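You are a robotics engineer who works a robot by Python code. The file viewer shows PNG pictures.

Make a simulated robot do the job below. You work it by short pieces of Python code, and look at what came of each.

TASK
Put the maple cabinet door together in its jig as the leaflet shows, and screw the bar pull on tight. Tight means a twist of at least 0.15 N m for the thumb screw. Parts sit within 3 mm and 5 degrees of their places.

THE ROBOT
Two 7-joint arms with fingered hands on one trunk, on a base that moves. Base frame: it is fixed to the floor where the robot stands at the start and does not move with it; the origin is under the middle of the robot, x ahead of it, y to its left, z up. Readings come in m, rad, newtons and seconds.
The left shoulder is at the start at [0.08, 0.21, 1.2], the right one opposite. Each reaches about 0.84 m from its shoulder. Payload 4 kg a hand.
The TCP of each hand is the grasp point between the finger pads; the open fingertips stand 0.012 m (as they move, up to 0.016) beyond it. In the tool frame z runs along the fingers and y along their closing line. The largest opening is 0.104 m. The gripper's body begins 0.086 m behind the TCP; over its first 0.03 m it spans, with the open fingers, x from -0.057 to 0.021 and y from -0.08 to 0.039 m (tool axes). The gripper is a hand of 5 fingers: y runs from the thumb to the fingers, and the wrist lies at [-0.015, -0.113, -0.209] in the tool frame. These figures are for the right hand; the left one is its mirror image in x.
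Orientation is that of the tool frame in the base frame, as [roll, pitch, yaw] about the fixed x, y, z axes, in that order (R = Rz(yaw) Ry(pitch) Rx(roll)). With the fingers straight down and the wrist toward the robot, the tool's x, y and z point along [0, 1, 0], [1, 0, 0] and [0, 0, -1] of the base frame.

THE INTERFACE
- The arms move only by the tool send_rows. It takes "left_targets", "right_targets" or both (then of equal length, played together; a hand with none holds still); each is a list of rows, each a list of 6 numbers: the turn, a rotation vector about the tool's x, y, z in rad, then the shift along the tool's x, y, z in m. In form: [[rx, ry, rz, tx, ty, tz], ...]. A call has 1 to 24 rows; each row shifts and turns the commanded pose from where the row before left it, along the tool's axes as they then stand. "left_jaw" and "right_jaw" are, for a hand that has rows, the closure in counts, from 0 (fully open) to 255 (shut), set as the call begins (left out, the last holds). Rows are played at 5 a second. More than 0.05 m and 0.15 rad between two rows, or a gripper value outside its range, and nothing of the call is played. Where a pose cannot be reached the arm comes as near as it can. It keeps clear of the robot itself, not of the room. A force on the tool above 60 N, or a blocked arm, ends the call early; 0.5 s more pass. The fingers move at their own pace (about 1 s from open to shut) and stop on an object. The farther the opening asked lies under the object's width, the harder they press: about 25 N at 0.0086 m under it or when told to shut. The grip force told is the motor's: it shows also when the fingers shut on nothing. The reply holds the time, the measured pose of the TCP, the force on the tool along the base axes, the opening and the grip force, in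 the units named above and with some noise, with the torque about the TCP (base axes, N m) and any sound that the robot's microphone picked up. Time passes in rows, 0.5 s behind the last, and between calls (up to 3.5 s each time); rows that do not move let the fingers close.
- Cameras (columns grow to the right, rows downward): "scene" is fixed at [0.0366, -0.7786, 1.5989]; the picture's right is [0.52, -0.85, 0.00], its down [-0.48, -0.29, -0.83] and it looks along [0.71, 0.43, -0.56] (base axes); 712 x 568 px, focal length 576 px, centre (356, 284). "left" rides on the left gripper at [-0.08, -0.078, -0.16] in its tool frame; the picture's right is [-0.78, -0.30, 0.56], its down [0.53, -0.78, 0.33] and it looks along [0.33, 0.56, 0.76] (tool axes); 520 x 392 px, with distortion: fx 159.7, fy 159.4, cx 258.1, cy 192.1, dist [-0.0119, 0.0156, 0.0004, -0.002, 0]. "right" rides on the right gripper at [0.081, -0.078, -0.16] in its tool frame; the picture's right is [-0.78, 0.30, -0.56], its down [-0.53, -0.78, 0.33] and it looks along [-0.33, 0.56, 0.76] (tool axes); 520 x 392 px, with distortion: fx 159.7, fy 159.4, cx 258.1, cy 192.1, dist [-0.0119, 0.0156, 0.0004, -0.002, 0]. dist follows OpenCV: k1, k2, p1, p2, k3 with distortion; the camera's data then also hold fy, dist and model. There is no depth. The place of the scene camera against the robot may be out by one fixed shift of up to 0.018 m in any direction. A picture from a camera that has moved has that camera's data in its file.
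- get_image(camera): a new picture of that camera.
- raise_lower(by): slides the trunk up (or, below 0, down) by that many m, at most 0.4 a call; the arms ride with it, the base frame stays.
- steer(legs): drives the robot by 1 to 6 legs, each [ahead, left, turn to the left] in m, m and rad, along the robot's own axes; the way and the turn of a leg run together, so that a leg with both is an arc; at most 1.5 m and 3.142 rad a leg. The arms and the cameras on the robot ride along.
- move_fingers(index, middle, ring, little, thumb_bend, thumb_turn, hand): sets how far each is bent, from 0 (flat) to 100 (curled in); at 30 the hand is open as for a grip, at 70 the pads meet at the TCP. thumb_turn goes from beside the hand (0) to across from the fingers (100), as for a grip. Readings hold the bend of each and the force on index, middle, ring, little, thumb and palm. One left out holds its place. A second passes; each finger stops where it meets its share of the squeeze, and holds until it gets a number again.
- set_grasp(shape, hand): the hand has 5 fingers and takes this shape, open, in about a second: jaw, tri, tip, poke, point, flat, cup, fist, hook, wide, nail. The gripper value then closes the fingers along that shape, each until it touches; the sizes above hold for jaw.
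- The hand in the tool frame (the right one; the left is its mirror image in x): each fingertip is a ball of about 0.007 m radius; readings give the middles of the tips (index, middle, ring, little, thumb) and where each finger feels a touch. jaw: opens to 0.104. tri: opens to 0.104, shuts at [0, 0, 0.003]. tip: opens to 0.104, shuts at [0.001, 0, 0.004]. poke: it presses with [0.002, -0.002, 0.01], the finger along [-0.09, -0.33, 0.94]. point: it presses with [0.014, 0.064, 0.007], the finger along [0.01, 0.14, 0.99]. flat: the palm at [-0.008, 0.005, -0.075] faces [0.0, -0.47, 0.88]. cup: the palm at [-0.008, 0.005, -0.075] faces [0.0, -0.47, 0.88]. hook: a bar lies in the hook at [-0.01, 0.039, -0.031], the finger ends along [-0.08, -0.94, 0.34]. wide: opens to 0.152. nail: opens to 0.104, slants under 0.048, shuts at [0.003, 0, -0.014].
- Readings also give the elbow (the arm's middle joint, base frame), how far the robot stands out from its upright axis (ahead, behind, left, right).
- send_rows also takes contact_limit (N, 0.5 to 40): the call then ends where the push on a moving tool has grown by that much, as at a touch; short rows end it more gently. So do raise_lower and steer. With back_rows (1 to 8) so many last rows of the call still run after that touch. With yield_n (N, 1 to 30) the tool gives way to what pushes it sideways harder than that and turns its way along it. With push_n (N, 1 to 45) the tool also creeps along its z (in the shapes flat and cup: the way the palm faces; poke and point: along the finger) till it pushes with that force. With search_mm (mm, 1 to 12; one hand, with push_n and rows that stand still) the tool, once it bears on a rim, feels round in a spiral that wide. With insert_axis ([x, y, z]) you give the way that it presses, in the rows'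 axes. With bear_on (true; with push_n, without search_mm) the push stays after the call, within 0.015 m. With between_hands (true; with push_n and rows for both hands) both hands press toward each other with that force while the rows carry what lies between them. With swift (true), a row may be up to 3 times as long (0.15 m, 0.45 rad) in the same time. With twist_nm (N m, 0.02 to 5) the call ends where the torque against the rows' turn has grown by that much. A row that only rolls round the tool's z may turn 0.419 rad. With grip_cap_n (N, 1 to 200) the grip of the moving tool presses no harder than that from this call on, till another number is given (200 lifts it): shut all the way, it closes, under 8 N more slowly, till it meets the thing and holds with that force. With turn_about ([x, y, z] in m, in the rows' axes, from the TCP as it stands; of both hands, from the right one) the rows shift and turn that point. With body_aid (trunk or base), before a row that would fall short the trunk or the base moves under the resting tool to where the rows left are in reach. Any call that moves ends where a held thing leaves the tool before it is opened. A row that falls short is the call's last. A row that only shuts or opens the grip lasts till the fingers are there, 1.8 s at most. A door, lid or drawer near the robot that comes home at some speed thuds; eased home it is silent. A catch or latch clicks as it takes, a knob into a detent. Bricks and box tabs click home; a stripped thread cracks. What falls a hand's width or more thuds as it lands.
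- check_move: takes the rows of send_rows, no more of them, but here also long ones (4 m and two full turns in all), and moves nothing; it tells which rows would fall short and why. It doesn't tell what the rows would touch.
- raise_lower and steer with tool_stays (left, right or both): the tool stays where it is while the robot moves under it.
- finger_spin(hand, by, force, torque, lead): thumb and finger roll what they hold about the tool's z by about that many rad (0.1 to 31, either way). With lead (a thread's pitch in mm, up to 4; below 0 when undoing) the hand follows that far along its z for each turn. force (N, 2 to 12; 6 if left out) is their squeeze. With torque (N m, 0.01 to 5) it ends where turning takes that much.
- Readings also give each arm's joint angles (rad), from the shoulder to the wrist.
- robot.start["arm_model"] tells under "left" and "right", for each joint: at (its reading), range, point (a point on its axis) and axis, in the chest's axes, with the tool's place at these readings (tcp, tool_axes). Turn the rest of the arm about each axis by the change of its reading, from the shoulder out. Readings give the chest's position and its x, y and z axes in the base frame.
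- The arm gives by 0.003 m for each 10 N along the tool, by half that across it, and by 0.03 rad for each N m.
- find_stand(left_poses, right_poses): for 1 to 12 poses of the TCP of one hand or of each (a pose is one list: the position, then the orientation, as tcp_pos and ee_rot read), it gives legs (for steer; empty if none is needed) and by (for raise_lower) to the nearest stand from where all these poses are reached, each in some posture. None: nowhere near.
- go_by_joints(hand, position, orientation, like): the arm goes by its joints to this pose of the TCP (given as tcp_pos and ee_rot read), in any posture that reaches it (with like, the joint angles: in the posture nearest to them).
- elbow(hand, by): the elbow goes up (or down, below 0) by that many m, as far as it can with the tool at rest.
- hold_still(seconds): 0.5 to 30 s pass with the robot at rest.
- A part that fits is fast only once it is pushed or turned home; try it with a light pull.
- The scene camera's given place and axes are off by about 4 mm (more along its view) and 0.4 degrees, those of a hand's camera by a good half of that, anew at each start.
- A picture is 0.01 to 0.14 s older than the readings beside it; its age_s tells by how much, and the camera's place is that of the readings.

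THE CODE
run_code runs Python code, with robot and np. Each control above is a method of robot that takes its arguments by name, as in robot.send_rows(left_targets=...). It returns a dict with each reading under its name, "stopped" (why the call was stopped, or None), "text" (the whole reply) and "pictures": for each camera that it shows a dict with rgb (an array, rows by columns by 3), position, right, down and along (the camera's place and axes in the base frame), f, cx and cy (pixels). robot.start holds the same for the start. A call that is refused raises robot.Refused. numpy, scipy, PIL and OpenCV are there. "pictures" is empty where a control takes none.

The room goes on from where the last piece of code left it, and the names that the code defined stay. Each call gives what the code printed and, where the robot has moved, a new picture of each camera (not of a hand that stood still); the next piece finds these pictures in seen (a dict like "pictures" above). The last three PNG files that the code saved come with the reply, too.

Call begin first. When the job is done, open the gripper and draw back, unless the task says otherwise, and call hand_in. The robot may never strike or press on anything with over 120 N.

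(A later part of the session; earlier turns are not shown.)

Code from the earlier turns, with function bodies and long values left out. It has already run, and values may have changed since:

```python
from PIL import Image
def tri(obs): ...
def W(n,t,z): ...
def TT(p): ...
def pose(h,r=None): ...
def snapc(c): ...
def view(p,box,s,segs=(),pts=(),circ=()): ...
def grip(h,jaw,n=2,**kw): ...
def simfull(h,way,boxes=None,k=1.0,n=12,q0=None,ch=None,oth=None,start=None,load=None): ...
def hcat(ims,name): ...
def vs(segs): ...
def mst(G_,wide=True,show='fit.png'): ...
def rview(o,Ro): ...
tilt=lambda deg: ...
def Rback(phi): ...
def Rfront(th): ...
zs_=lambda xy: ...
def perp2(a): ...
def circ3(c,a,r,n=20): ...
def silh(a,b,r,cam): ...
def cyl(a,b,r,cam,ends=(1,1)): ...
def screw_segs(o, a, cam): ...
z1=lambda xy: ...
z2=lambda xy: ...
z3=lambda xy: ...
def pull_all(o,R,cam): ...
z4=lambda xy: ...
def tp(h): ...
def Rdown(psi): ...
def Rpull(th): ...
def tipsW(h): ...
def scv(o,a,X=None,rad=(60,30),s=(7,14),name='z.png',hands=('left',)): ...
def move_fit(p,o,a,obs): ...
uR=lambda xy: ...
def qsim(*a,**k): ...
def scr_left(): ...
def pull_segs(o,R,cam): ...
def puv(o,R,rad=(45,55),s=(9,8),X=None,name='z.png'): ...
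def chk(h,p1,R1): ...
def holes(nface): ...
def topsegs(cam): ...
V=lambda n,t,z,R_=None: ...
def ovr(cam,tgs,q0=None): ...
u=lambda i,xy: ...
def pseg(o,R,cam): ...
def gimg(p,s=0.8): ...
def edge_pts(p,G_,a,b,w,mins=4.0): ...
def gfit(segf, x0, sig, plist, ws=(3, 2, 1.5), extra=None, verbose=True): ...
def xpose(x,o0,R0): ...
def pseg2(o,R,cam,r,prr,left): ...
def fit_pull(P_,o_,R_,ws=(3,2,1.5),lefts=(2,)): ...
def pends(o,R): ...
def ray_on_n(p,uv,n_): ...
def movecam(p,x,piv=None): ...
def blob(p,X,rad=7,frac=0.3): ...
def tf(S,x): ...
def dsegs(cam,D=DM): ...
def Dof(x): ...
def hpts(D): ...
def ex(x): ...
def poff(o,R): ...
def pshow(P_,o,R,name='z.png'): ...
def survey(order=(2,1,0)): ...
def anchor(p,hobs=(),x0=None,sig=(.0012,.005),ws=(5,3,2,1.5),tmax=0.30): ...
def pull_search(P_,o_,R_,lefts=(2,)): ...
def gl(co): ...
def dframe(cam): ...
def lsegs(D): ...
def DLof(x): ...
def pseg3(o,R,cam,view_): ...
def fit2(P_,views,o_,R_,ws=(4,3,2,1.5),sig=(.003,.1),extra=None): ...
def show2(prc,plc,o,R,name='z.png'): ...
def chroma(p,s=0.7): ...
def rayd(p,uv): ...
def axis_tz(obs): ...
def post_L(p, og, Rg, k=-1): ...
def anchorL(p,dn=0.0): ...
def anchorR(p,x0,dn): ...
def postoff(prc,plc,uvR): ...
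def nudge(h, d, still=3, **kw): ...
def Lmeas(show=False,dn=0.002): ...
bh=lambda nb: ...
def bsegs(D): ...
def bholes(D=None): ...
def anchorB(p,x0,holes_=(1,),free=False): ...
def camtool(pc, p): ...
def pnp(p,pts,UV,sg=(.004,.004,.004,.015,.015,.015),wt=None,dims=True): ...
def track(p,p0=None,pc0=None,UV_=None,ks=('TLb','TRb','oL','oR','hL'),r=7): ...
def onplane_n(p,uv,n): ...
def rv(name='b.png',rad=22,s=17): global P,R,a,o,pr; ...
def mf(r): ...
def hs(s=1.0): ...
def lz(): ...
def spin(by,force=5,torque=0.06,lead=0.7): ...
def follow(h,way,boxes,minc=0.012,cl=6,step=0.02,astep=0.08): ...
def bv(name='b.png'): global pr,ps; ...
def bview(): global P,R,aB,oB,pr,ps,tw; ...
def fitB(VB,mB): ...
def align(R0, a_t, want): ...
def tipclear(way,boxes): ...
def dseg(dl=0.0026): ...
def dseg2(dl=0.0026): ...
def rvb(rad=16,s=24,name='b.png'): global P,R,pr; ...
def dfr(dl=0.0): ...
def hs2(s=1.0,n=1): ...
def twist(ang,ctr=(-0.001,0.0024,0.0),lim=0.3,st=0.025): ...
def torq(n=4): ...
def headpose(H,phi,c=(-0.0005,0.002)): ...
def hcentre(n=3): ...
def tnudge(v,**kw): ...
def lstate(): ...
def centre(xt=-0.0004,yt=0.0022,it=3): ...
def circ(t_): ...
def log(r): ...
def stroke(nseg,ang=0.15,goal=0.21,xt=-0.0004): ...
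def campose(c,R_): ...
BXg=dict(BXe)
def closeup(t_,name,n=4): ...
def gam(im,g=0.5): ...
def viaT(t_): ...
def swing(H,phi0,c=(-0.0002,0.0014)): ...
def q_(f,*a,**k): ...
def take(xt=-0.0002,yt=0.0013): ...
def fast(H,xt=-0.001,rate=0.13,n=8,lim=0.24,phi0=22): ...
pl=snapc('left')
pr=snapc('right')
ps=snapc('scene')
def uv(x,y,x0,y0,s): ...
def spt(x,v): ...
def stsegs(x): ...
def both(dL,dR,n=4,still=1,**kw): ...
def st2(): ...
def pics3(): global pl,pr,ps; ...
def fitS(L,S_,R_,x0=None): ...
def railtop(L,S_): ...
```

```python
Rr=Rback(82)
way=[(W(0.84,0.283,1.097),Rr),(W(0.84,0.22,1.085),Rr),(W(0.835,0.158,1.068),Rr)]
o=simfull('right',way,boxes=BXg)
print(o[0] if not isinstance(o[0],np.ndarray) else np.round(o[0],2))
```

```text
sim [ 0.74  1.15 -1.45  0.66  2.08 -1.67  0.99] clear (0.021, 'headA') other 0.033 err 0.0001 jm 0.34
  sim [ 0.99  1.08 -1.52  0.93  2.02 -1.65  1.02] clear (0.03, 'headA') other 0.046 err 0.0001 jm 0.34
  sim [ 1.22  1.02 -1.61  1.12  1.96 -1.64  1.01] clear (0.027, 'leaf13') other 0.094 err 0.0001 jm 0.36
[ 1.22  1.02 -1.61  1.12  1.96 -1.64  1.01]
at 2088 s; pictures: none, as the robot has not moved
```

```python
ok=follow('right',way,BXg,0.012,4,0.008,0.1)
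if ok:
    grip('right',232,5,grip_cap_n=5)
r=st2(); print(r['right_fingertips'])
pics3()
Image.fromarray(view(pr,(60,80,400,392),4)).save('b.png')
hcat([view(ps,(215,165,295,245),10),view(pl,(360,10,460,170),6)],'c.png')
```

```text
right T [0.8414 0.2835 1.0978] z [-1.     0.001  0.001] y [-0.001  0.141 -0.99 ] F [ 0.2  0.3 -0.3] M [ 0.02 -0.   -0.04] op 0.0346 gf 0.0 | stop: None
    q [ 0.75  1.15 -1.44  0.68  2.07 -1.66  1.01] clear (0.032, 'headA') Lff  Lp [0.7408 0.3199 1.106 ] ch 1.402
right T [0.8389 0.2197 1.0858] z [-1.     0.005  0.001] y [-0.     0.139 -0.99 ] F [0.  0.2 1. ] M [-0.02 -0.04 -0.02] op 0.0346 gf 0.1 | stop: None
    q [ 1.    1.08 -1.52  0.95  2.02 -1.64  1.04] clear (0.035, 'door') Lff  Lp [0.7408 0.3198 1.106 ] ch 1.402
right T [0.8333 0.1572 1.0662] z [-1.    -0.004  0.003] y [-0.003  0.139 -0.99 ] F [-0.5  0.3 -0.2] M [ 0.   -0.05  0.01] op 0.0346 gf 0.1 | stop: None
    q [ 1.23  1.02 -1.62  1.13  1.96 -1.64  1.01] clear (0.028, 'leaf13') Lff  Lp [0.7409 0.3198 1.106 ] ch 1.401
right T [0.8337 0.1574 1.0664] z [-1.    -0.005  0.002] y [-0.003  0.139 -0.99 ] F [-0.1 -0.1  1. ] M [-0.02  0.03  0.01] op 0.0109 gf 0.1 | stop: None
  > left_mean force (n t z) [-0.48  1.36  0.33]
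  fingers [0.0, 0.0, 0.0, 0.0, 0.0, 0.0] bend [66.0, 66.0, 95.0, 96.0, 65.0, 100.0] tips [[9.9, 12.0, 3.6], [-8.6, 12.3, 4.2], [-24.6, -6.3, -55.3], [-35.7, -7.6, -61.6], [0.3, -13.0, 2.8]]
  FL [0.02 1.6  0.53] FR [-0.18 -0.03 -0.14] Lff [2.5, 3.0, 0.0, 0.0, 0.0, 0.0] [[-11, 12, -24], [7, 42, -25]] Rff [0.1, 0.0, 0.1, 0.0, 0.0, 0.1] []
[[0.0099, 0.012, 0.0036], [-0.0086, 0.0123, 0.0042], [-0.0246, -0.0063, -0.0553], [-0.0357, -0.0076, -0.0616], [0.0003, -0.013, 0.0028]]
at 2097 s; pictures: scene, right, a.png, b.png, c.png
```

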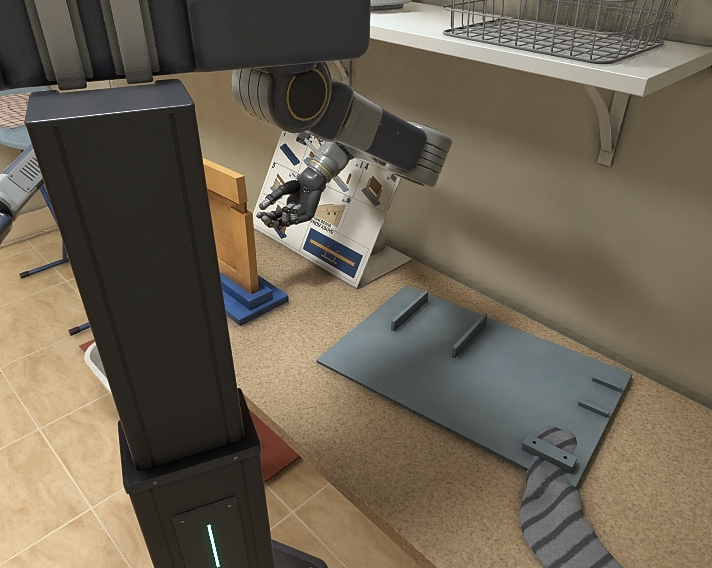

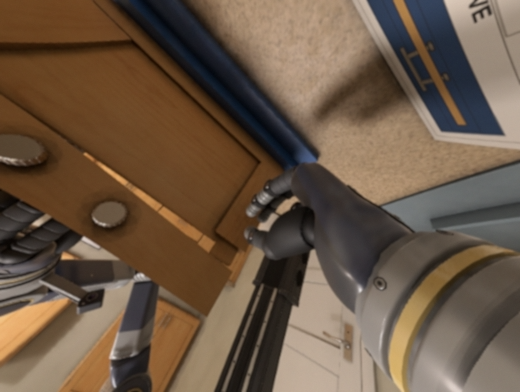

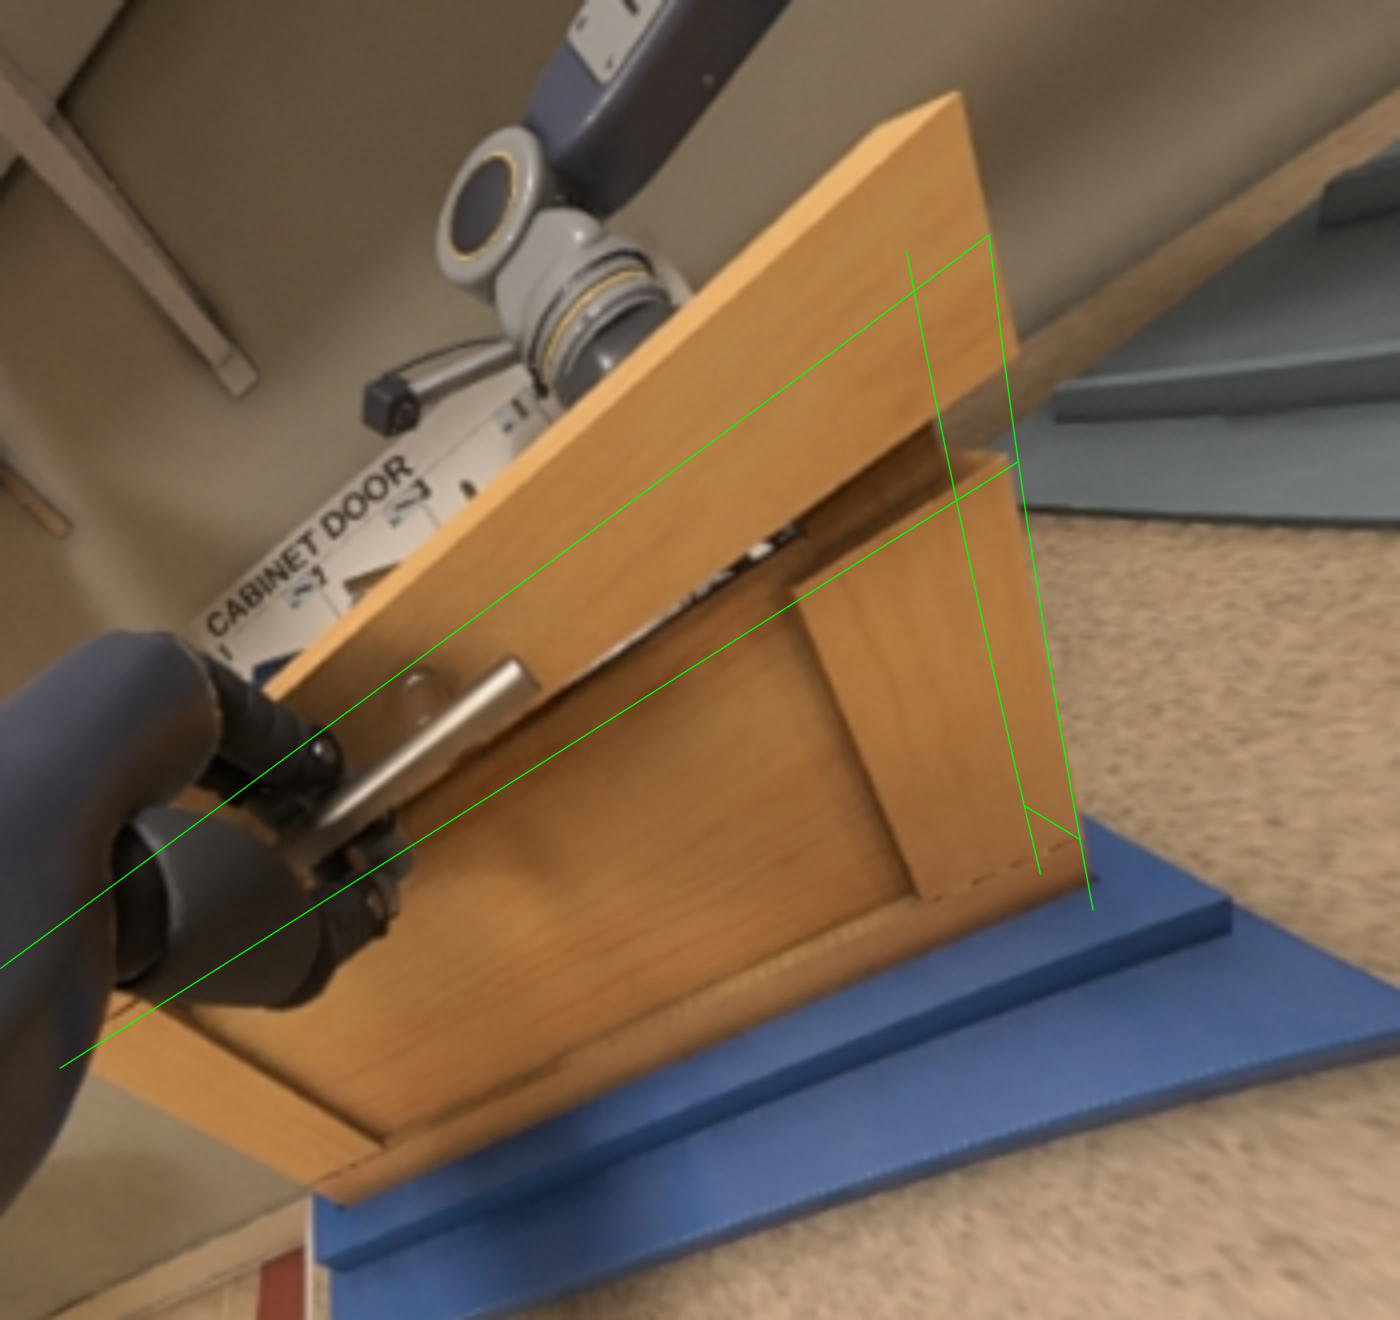

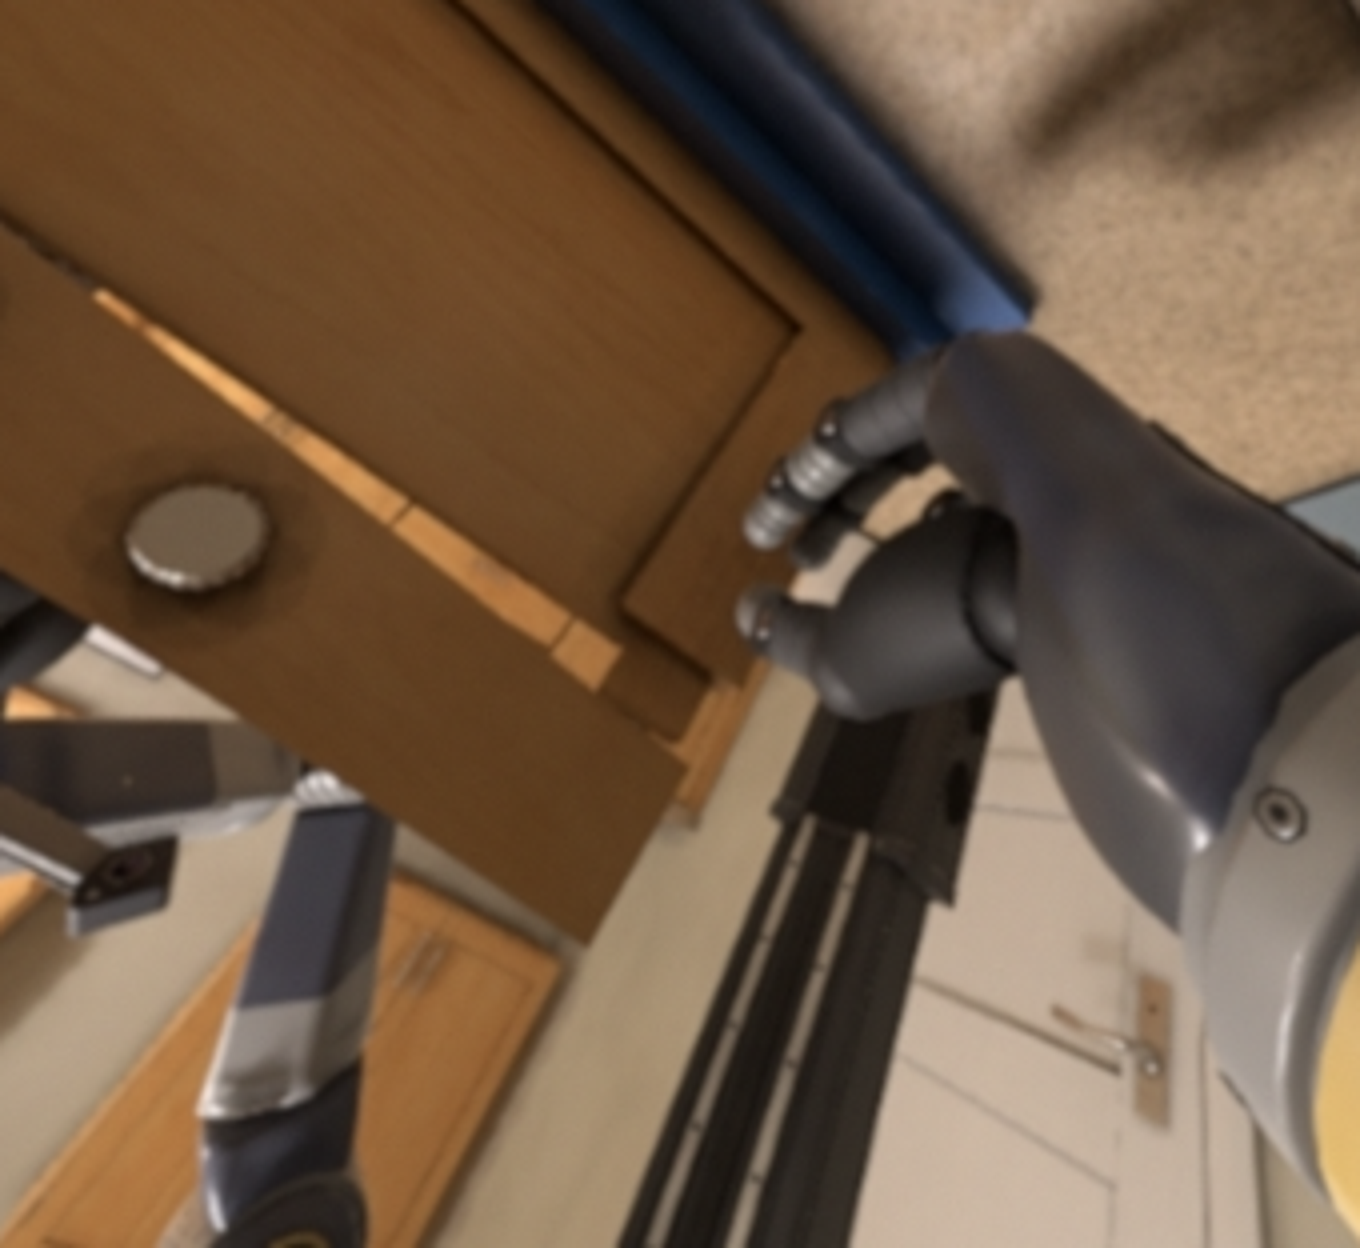

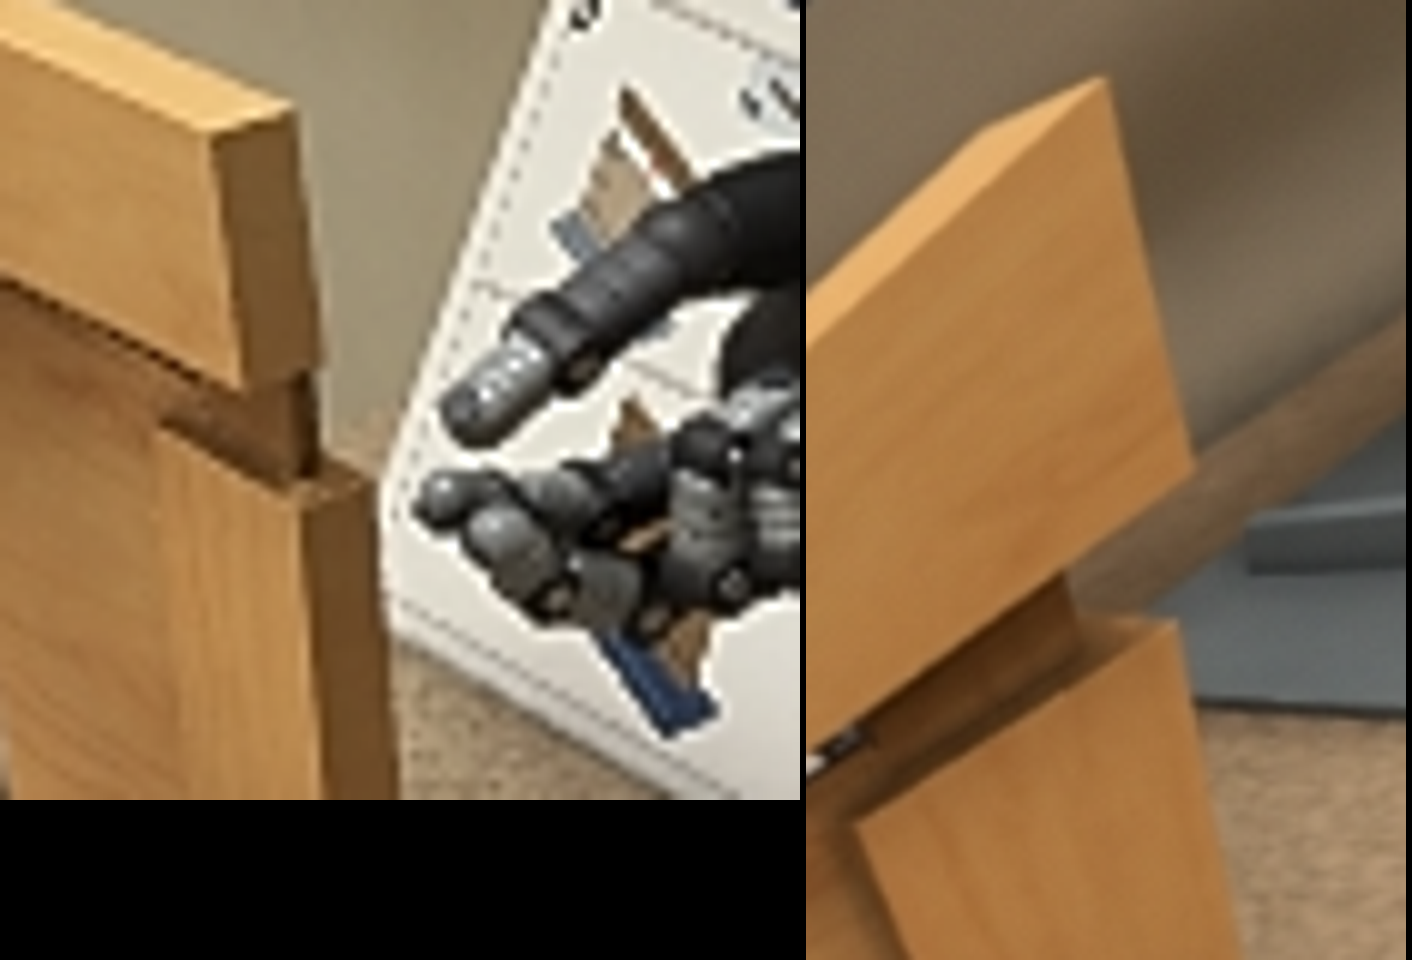

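```python
r=nudge('right',[-0.026,0,0.001],still=1,step=0.004,contact_limit=2)
shots=[snapc('scene')]
for i in range(8):
    both([0,0,0],[-0.0012,0,0],n=2,still=0); r=st2()
    print('    n',np.round(TT(pose('right')[0]),4))
    ff=r['right_finger forces']
    if max(ff[0],ff[1],ff[4])>0.35: break
shots.append(snapc('scene'))
hcat([view(s_,(215,165,275,235),10) for s_ in shots],'c.png')
```

```text
right T [0.8102 0.1566 1.066 ] z [-1.    -0.004  0.001] y [-0.001  0.139 -0.99 ] F [0.5 0.6 0. ] M [-0.05  0.02  0.02] op 0.0109 gf 0.2 | stop: None
  FL [0.02 0.87 0.38] FR [ 0.16  0.17 -0.12] Lff [2.7, 3.0, 0.1, 0.0, 0.0, 0.0] [[-11, 12, -24], [8, 44, -27]] Rff [0.0, 0.0, 0.1, 0.0, 0.1, 0.0] []
    n [0.8079 0.1565 1.0673]
  FL [-0.69  1.18  0.65] FR [ 0.07 -0.11 -0.28] Lff [2.8, 3.0, 0.0, 0.0, 0.0, 0.0] [[-11, 12, -24], [8, 43, -26]] Rff [0.0, 0.1, 0.0, 0.0, 0.0, 0.0] []
    n [0.807  0.1569 1.0686]
  FL [-0.23  0.97  0.22] FR [ 0.25  0.1  -0.3 ] Lff [2.6, 3.0, 0.1, 0.0, 0.1, 0.0] [[-11, 12, -24], [8, 43, -26]] Rff [0.1, 0.0, 0.1, 0.1, 0.0, 0.1] []
    n [0.8064 0.1567 1.0682]
  FL [-0.61  1.48  0.46] FR [-0.06  0.05  0.24] Lff [2.7, 3.1, 0.1, 0.0, 0.1, 0.1] [[-11, 12, -24], [8, 43, -26]] Rff [0.0, 0.1, 0.0, 0.0, 0.0, 0.0] []
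    n [0.8048 0.1569 1.0669]
  FL [-0.32  1.48  0.38] FR [-0.1   0.25 -0.11] Lff [2.7, 3.1, 0.1, 0.0, 0.0, 0.1] [[-11, 12, -24], [8, 43, -26]] Rff [0.1, 0.0, 0.0, 0.0, 0.0, 0.0] []
    n [0.8036 0.1557 1.0693]
  FL [-0.37  0.94  0.54] FR [-0.16 -0.04 -0.02] Lff [2.7, 3.0, 0.1, 0.0, 0.0, 0.0] [[-11, 12, -24], [8, 44, -26]] Rff [0.0, 0.1, 0.0, 0.0, 0.0, 0.1] []
    n [0.8014 0.1569 1.0673]
  FL [-0.69  1.21 -0.14] FR [ 0.42 -0.18 -0.18] Lff [2.1, 3.7, 0.0, 0.1, 0.0, 0.0] [[-12, 12, -26], [7, 42, -26]] Rff [0.1, 0.1, 0.0, 0.0, 1.4, 0.0] [[4, -16, 13]]
    n [0.8011 0.156  1.067 ]
at 2108 s; pictures: scene, right, c.png
```

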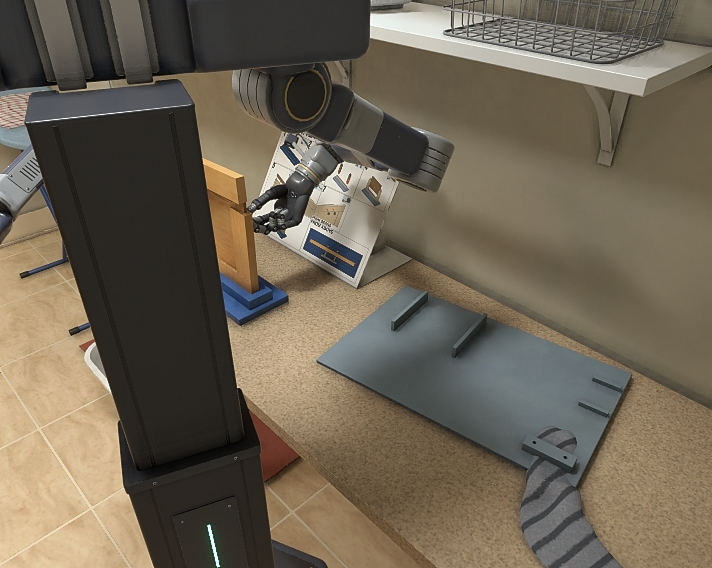

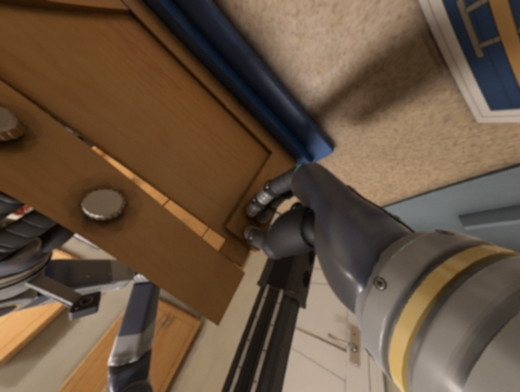

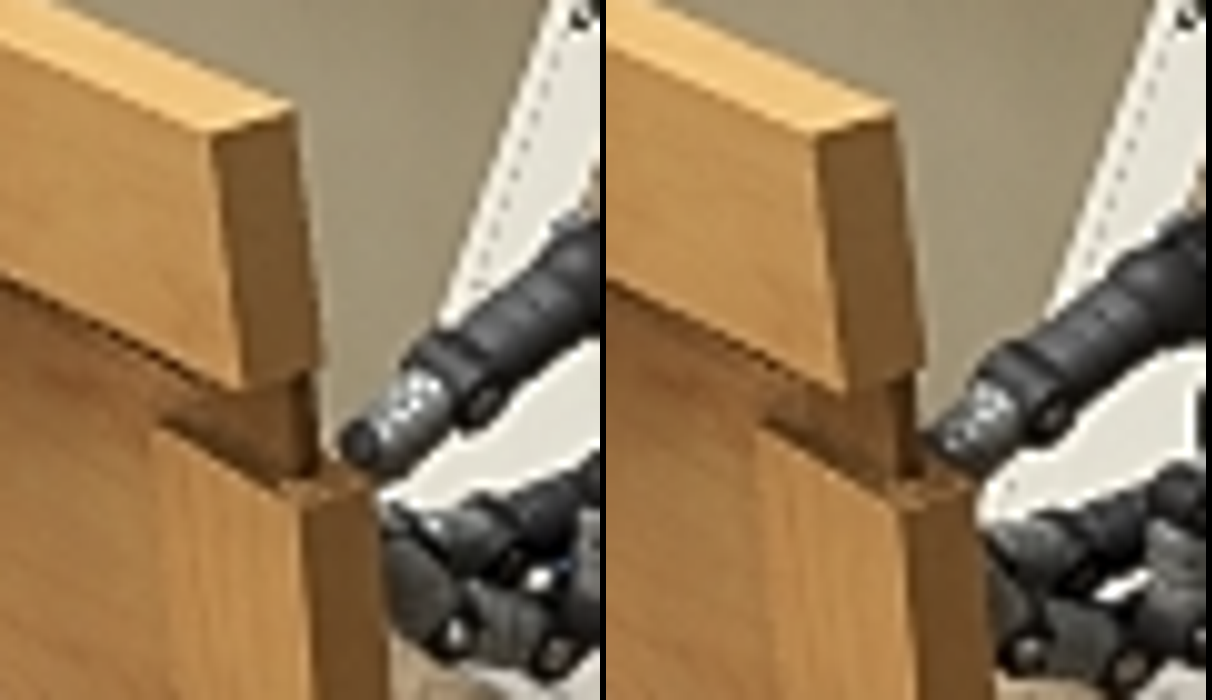

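```python
shots=[shots[-1]]
for i in range(3):
    both([0,0,-0.0001],[-0.001,0,0],n=2,still=1); r=st2(); shots.append(snapc('scene'))
    if np.linalg.norm(mf(r)['right'])>3.5: break
hcat([view(s_,(222,168,262,232),10) for s_ in shots],'c.png')
pl=snapc('left'); Image.fromarray(view(pl,(170,0,520,330),4,segs=dfr(0))).save('a.png')
```

```text
FL [-1.45  1.27  0.21] FR [1.42 0.51 0.18] Lff [2.1, 3.5, 0.0, 0.0, 0.0, 0.1] [[-11, 12, -25], [8, 42, -26]] Rff [0.0, 0.0, 0.0, 0.1, 1.1, 0.1] [[2, -15, 11]]
  FL [-2.05  1.82 -0.2 ] FR [ 1.9  -0.34 -0.52] Lff [2.0, 4.0, 0.0, 0.0, 0.1, 0.0] [[-11, 12, -24], [8, 42, -26]] Rff [0.1, 0.1, 0.0, 0.0, 2.3, 0.1] [[2, -15, 12]]
  FL [-2.56  0.89 -0.06] FR [ 2.64 -0.06 -1.19] Lff [1.8, 4.5, 0.0, 0.0, 0.1, 0.0] [[-11, 12, -25], [9, 42, -26]] Rff [0.0, 0.0, 0.0, 0.2, 3.1, 0.1] [[2, -16, 12]]
at 2112 s; pictures: scene, c.png, a.png
```

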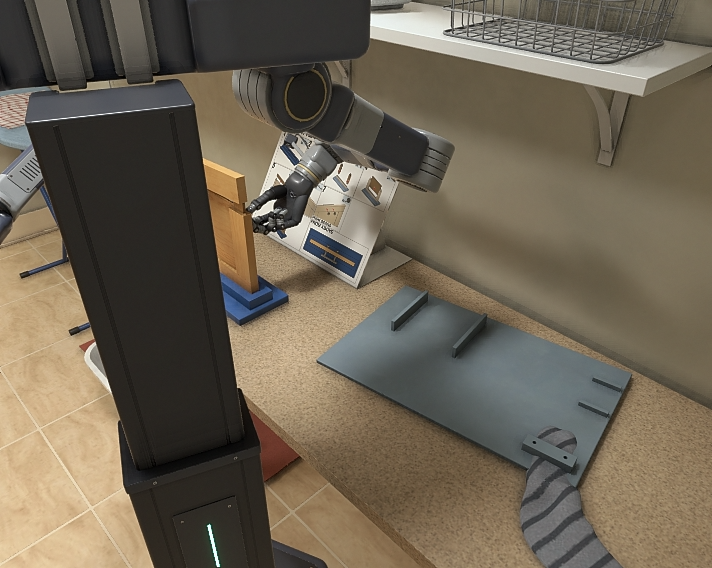

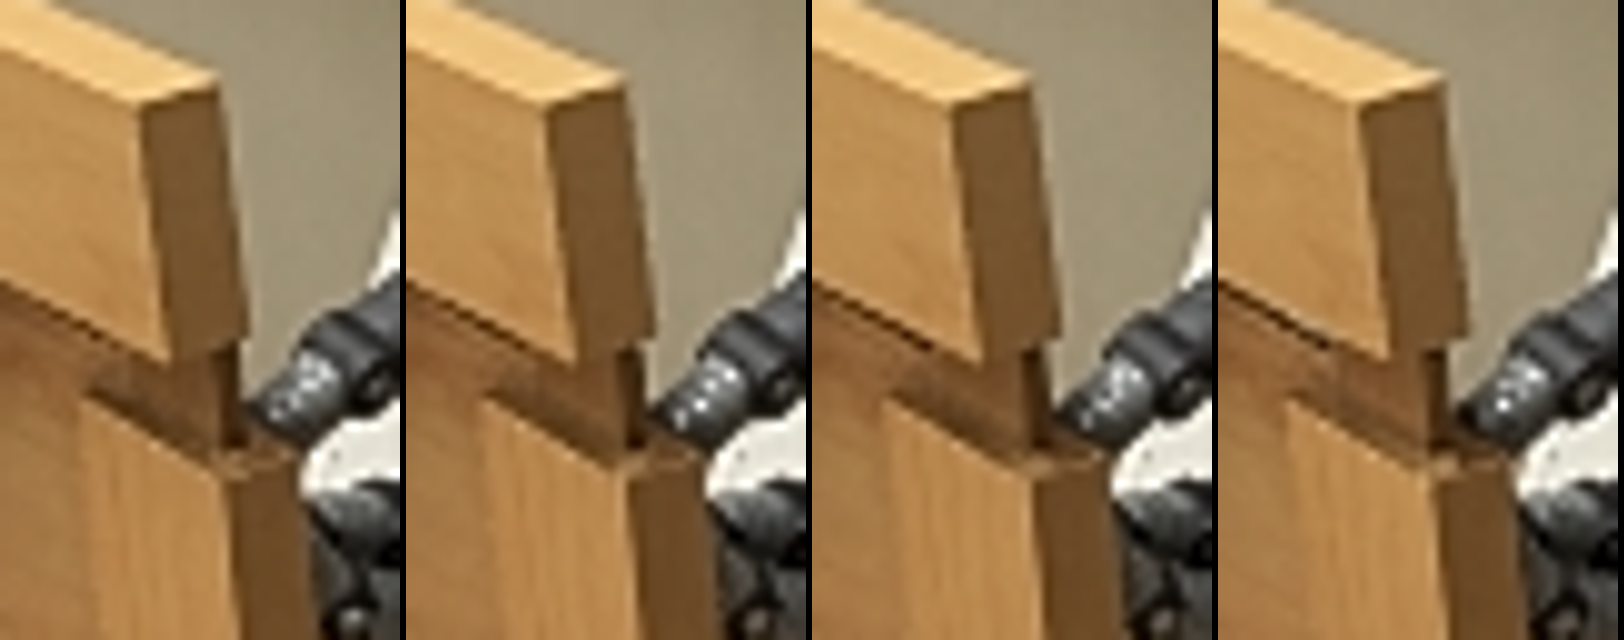

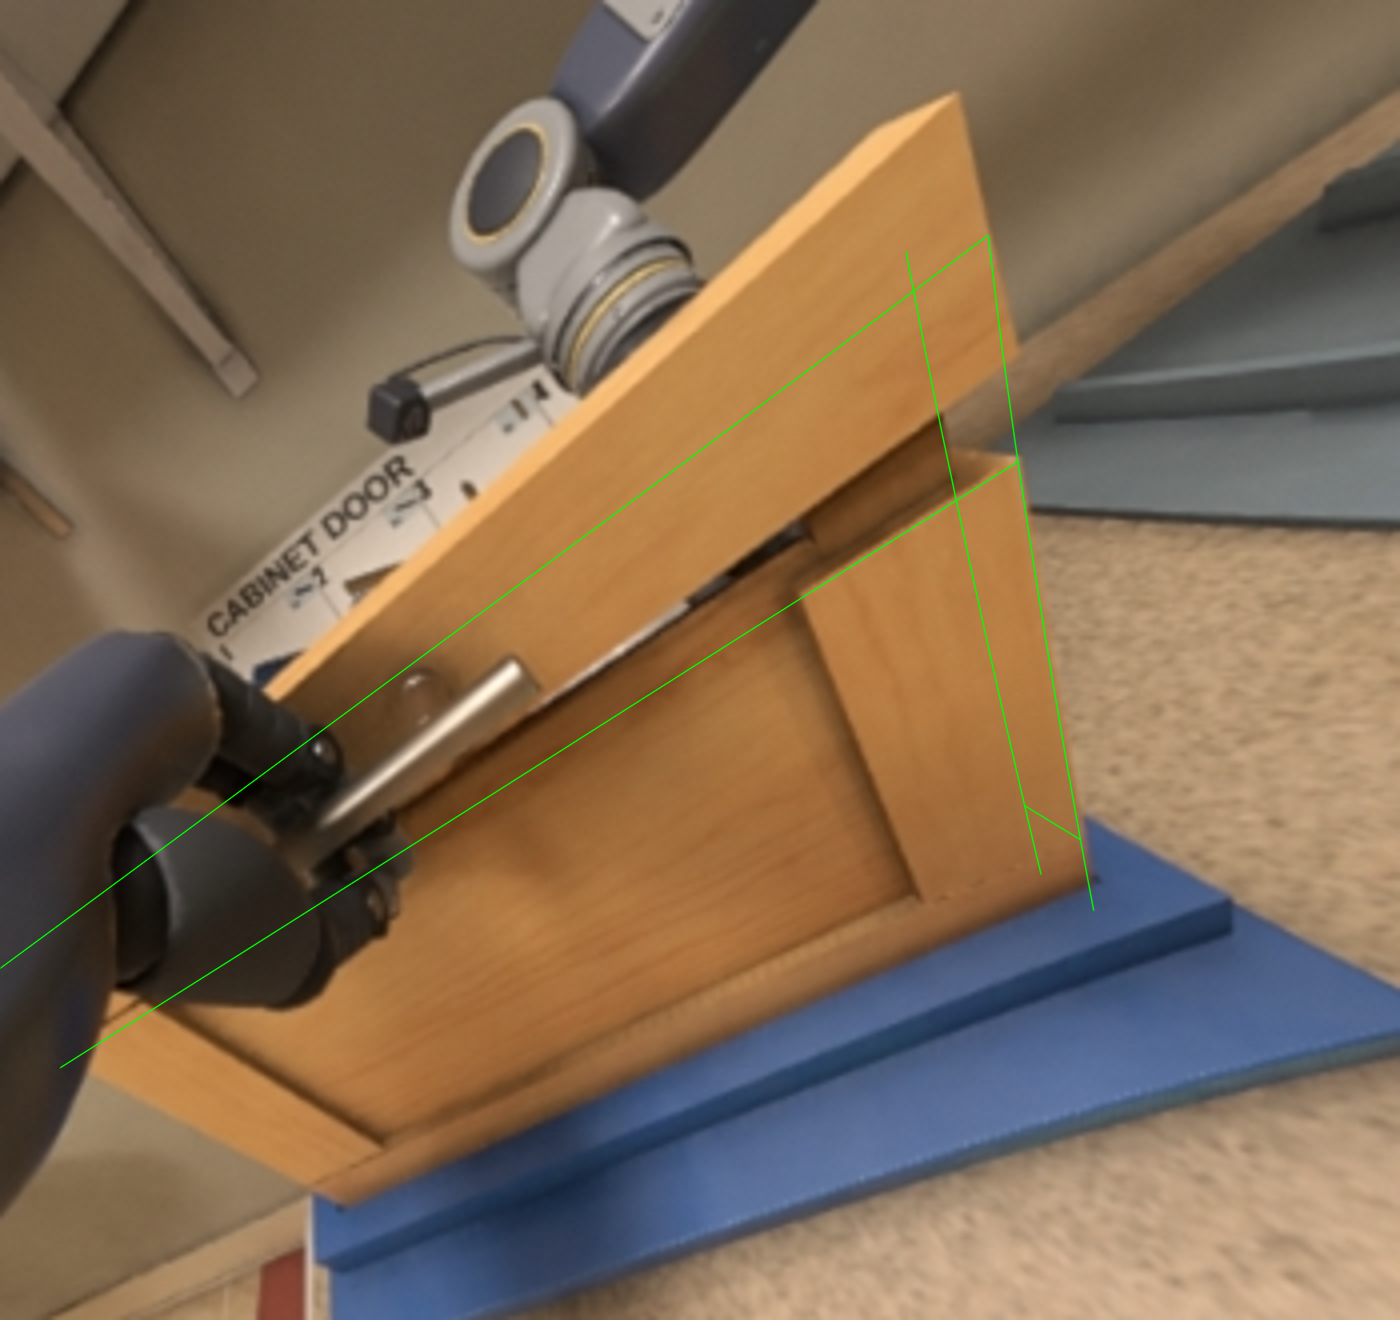

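```python
ps=shots[-1]
def trp(L,S): return TT(tri([(pl,*uv(*L,170,0,4)),(ps,*uv(*S,222,168,10))])[0])
for nm,L,S in (('FT',(959,92),(140,105)),('BT',(876,128),(227,80)),('FB',(1020,356),(172,362)),('railF',(1020,459),(214,478)),('railB',(953,450),(294,452))):
    print(nm,np.round(trp(L,S),4))
pr=snapc('right')
hcat([view(pr,(190,200,280,330),8),view(ps,(228,188,262,226),24)],'b.png')
```

```text
FT [0.7649 0.1344 1.1681]
BT [0.7841 0.1339 1.1677]
FB [0.763  0.1311 1.1165]
railF [0.7681 0.1299 1.0896]
railB [0.7869 0.1296 1.0891]
at 2112 s; pictures: b.png
```

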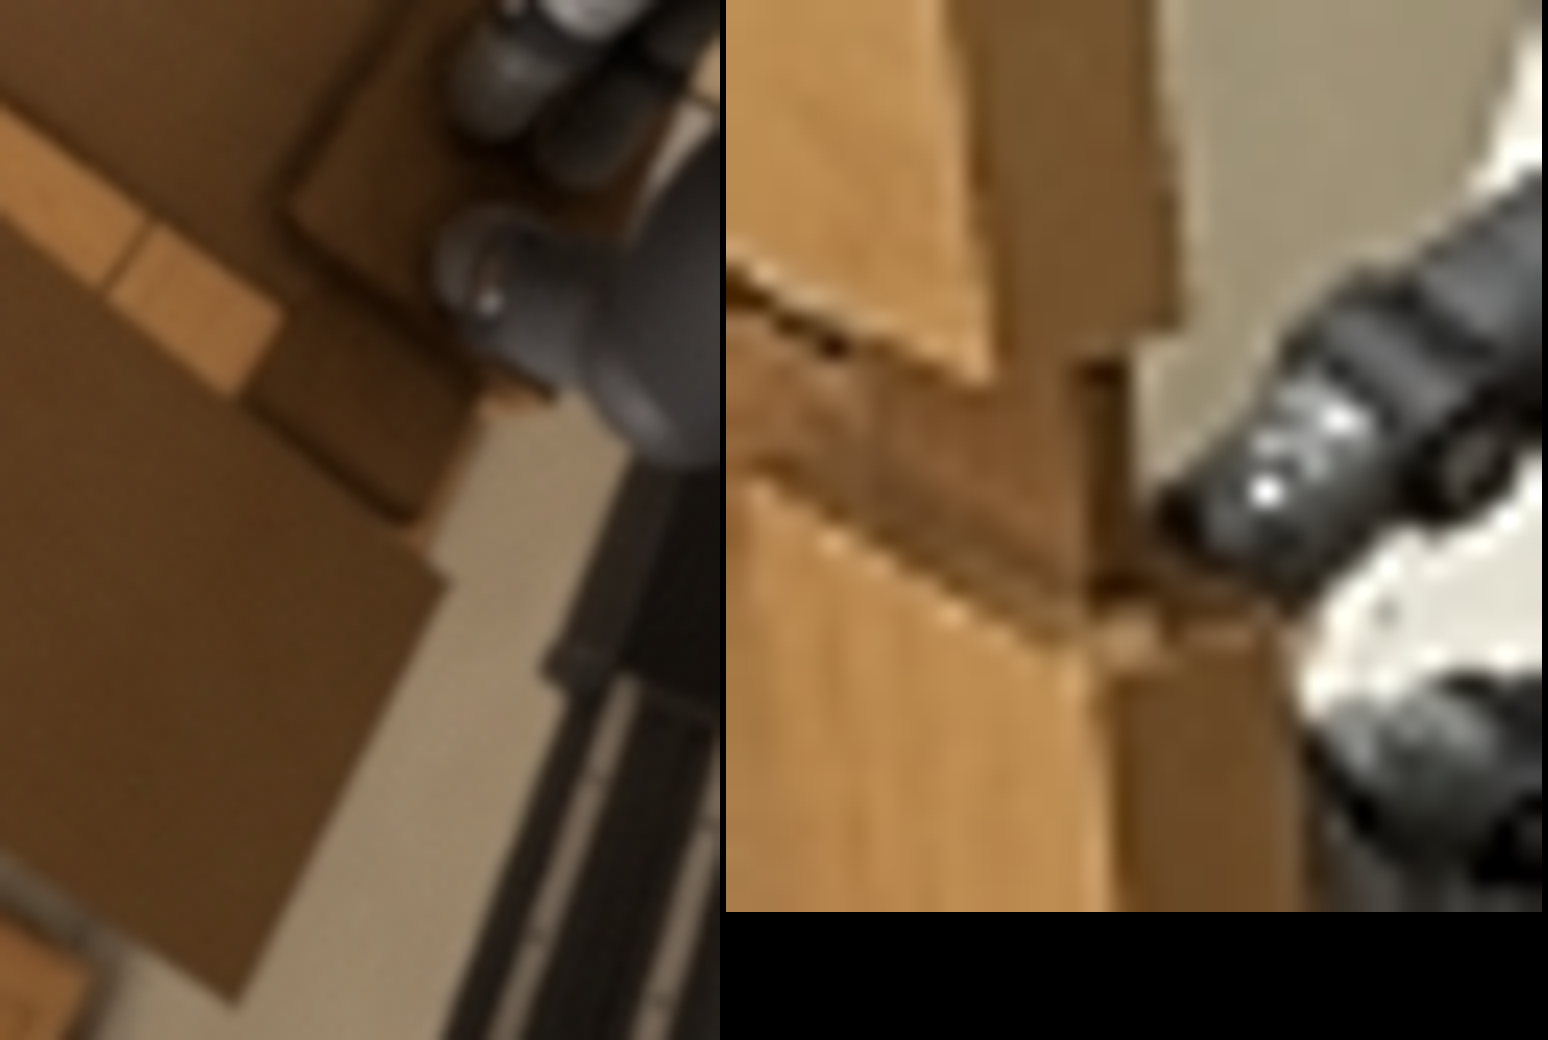

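```python
shots=[shots[-1]]
for i in range(3):
    both([0.0002,0,0.0004],[-0.0008,0,0],n=2,still=1); r=st2(); shots.append(snapc('scene'))
    if np.linalg.norm(mf(r)['right'])>4.5: break
hcat([view(s_,(222,168,262,232),10) for s_ in shots],'c.png')
pl=snapc('left'); ps=shots[-1]; Image.fromarray(view(pl,(170,0,520,330),4,segs=dfr(0))).save('a.png')
```

```text
FL [-2.25  1.54 -0.98] FR [ 2.73 -0.11 -0.51] Lff [2.1, 4.3, 0.0, 0.1, 0.0, 0.0] [[-11, 12, -25], [8, 42, -26]] Rff [0.1, 0.0, 0.0, 0.1, 2.8, 0.1] [[3, -16, 12]]
  FL [-1.97  1.4  -1.45] FR [ 3.64 -0.41  0.12] Lff [2.1, 4.1, 0.1, 0.0, 0.0, 0.1] [[-12, 13, -24], [9, 41, -26]] Rff [2.6, 0.1, 0.1, 0.0, 0.8, 0.0] [[7, 14, 12], [4, -16, 12]]
  FL [-2.24 -0.83 -0.01] FR [3.91 0.12 1.08] Lff [0.3, 0.0, 0.0, 0.0, 10.9, 0.0] [[-10, 6, -14], [-1, -3, -4]] Rff [0.0, 0.0, 0.0, 0.0, 4.4, 0.0] [[2, -16, 11]]
at 2117 s; pictures: scene, c.png, a.png
```

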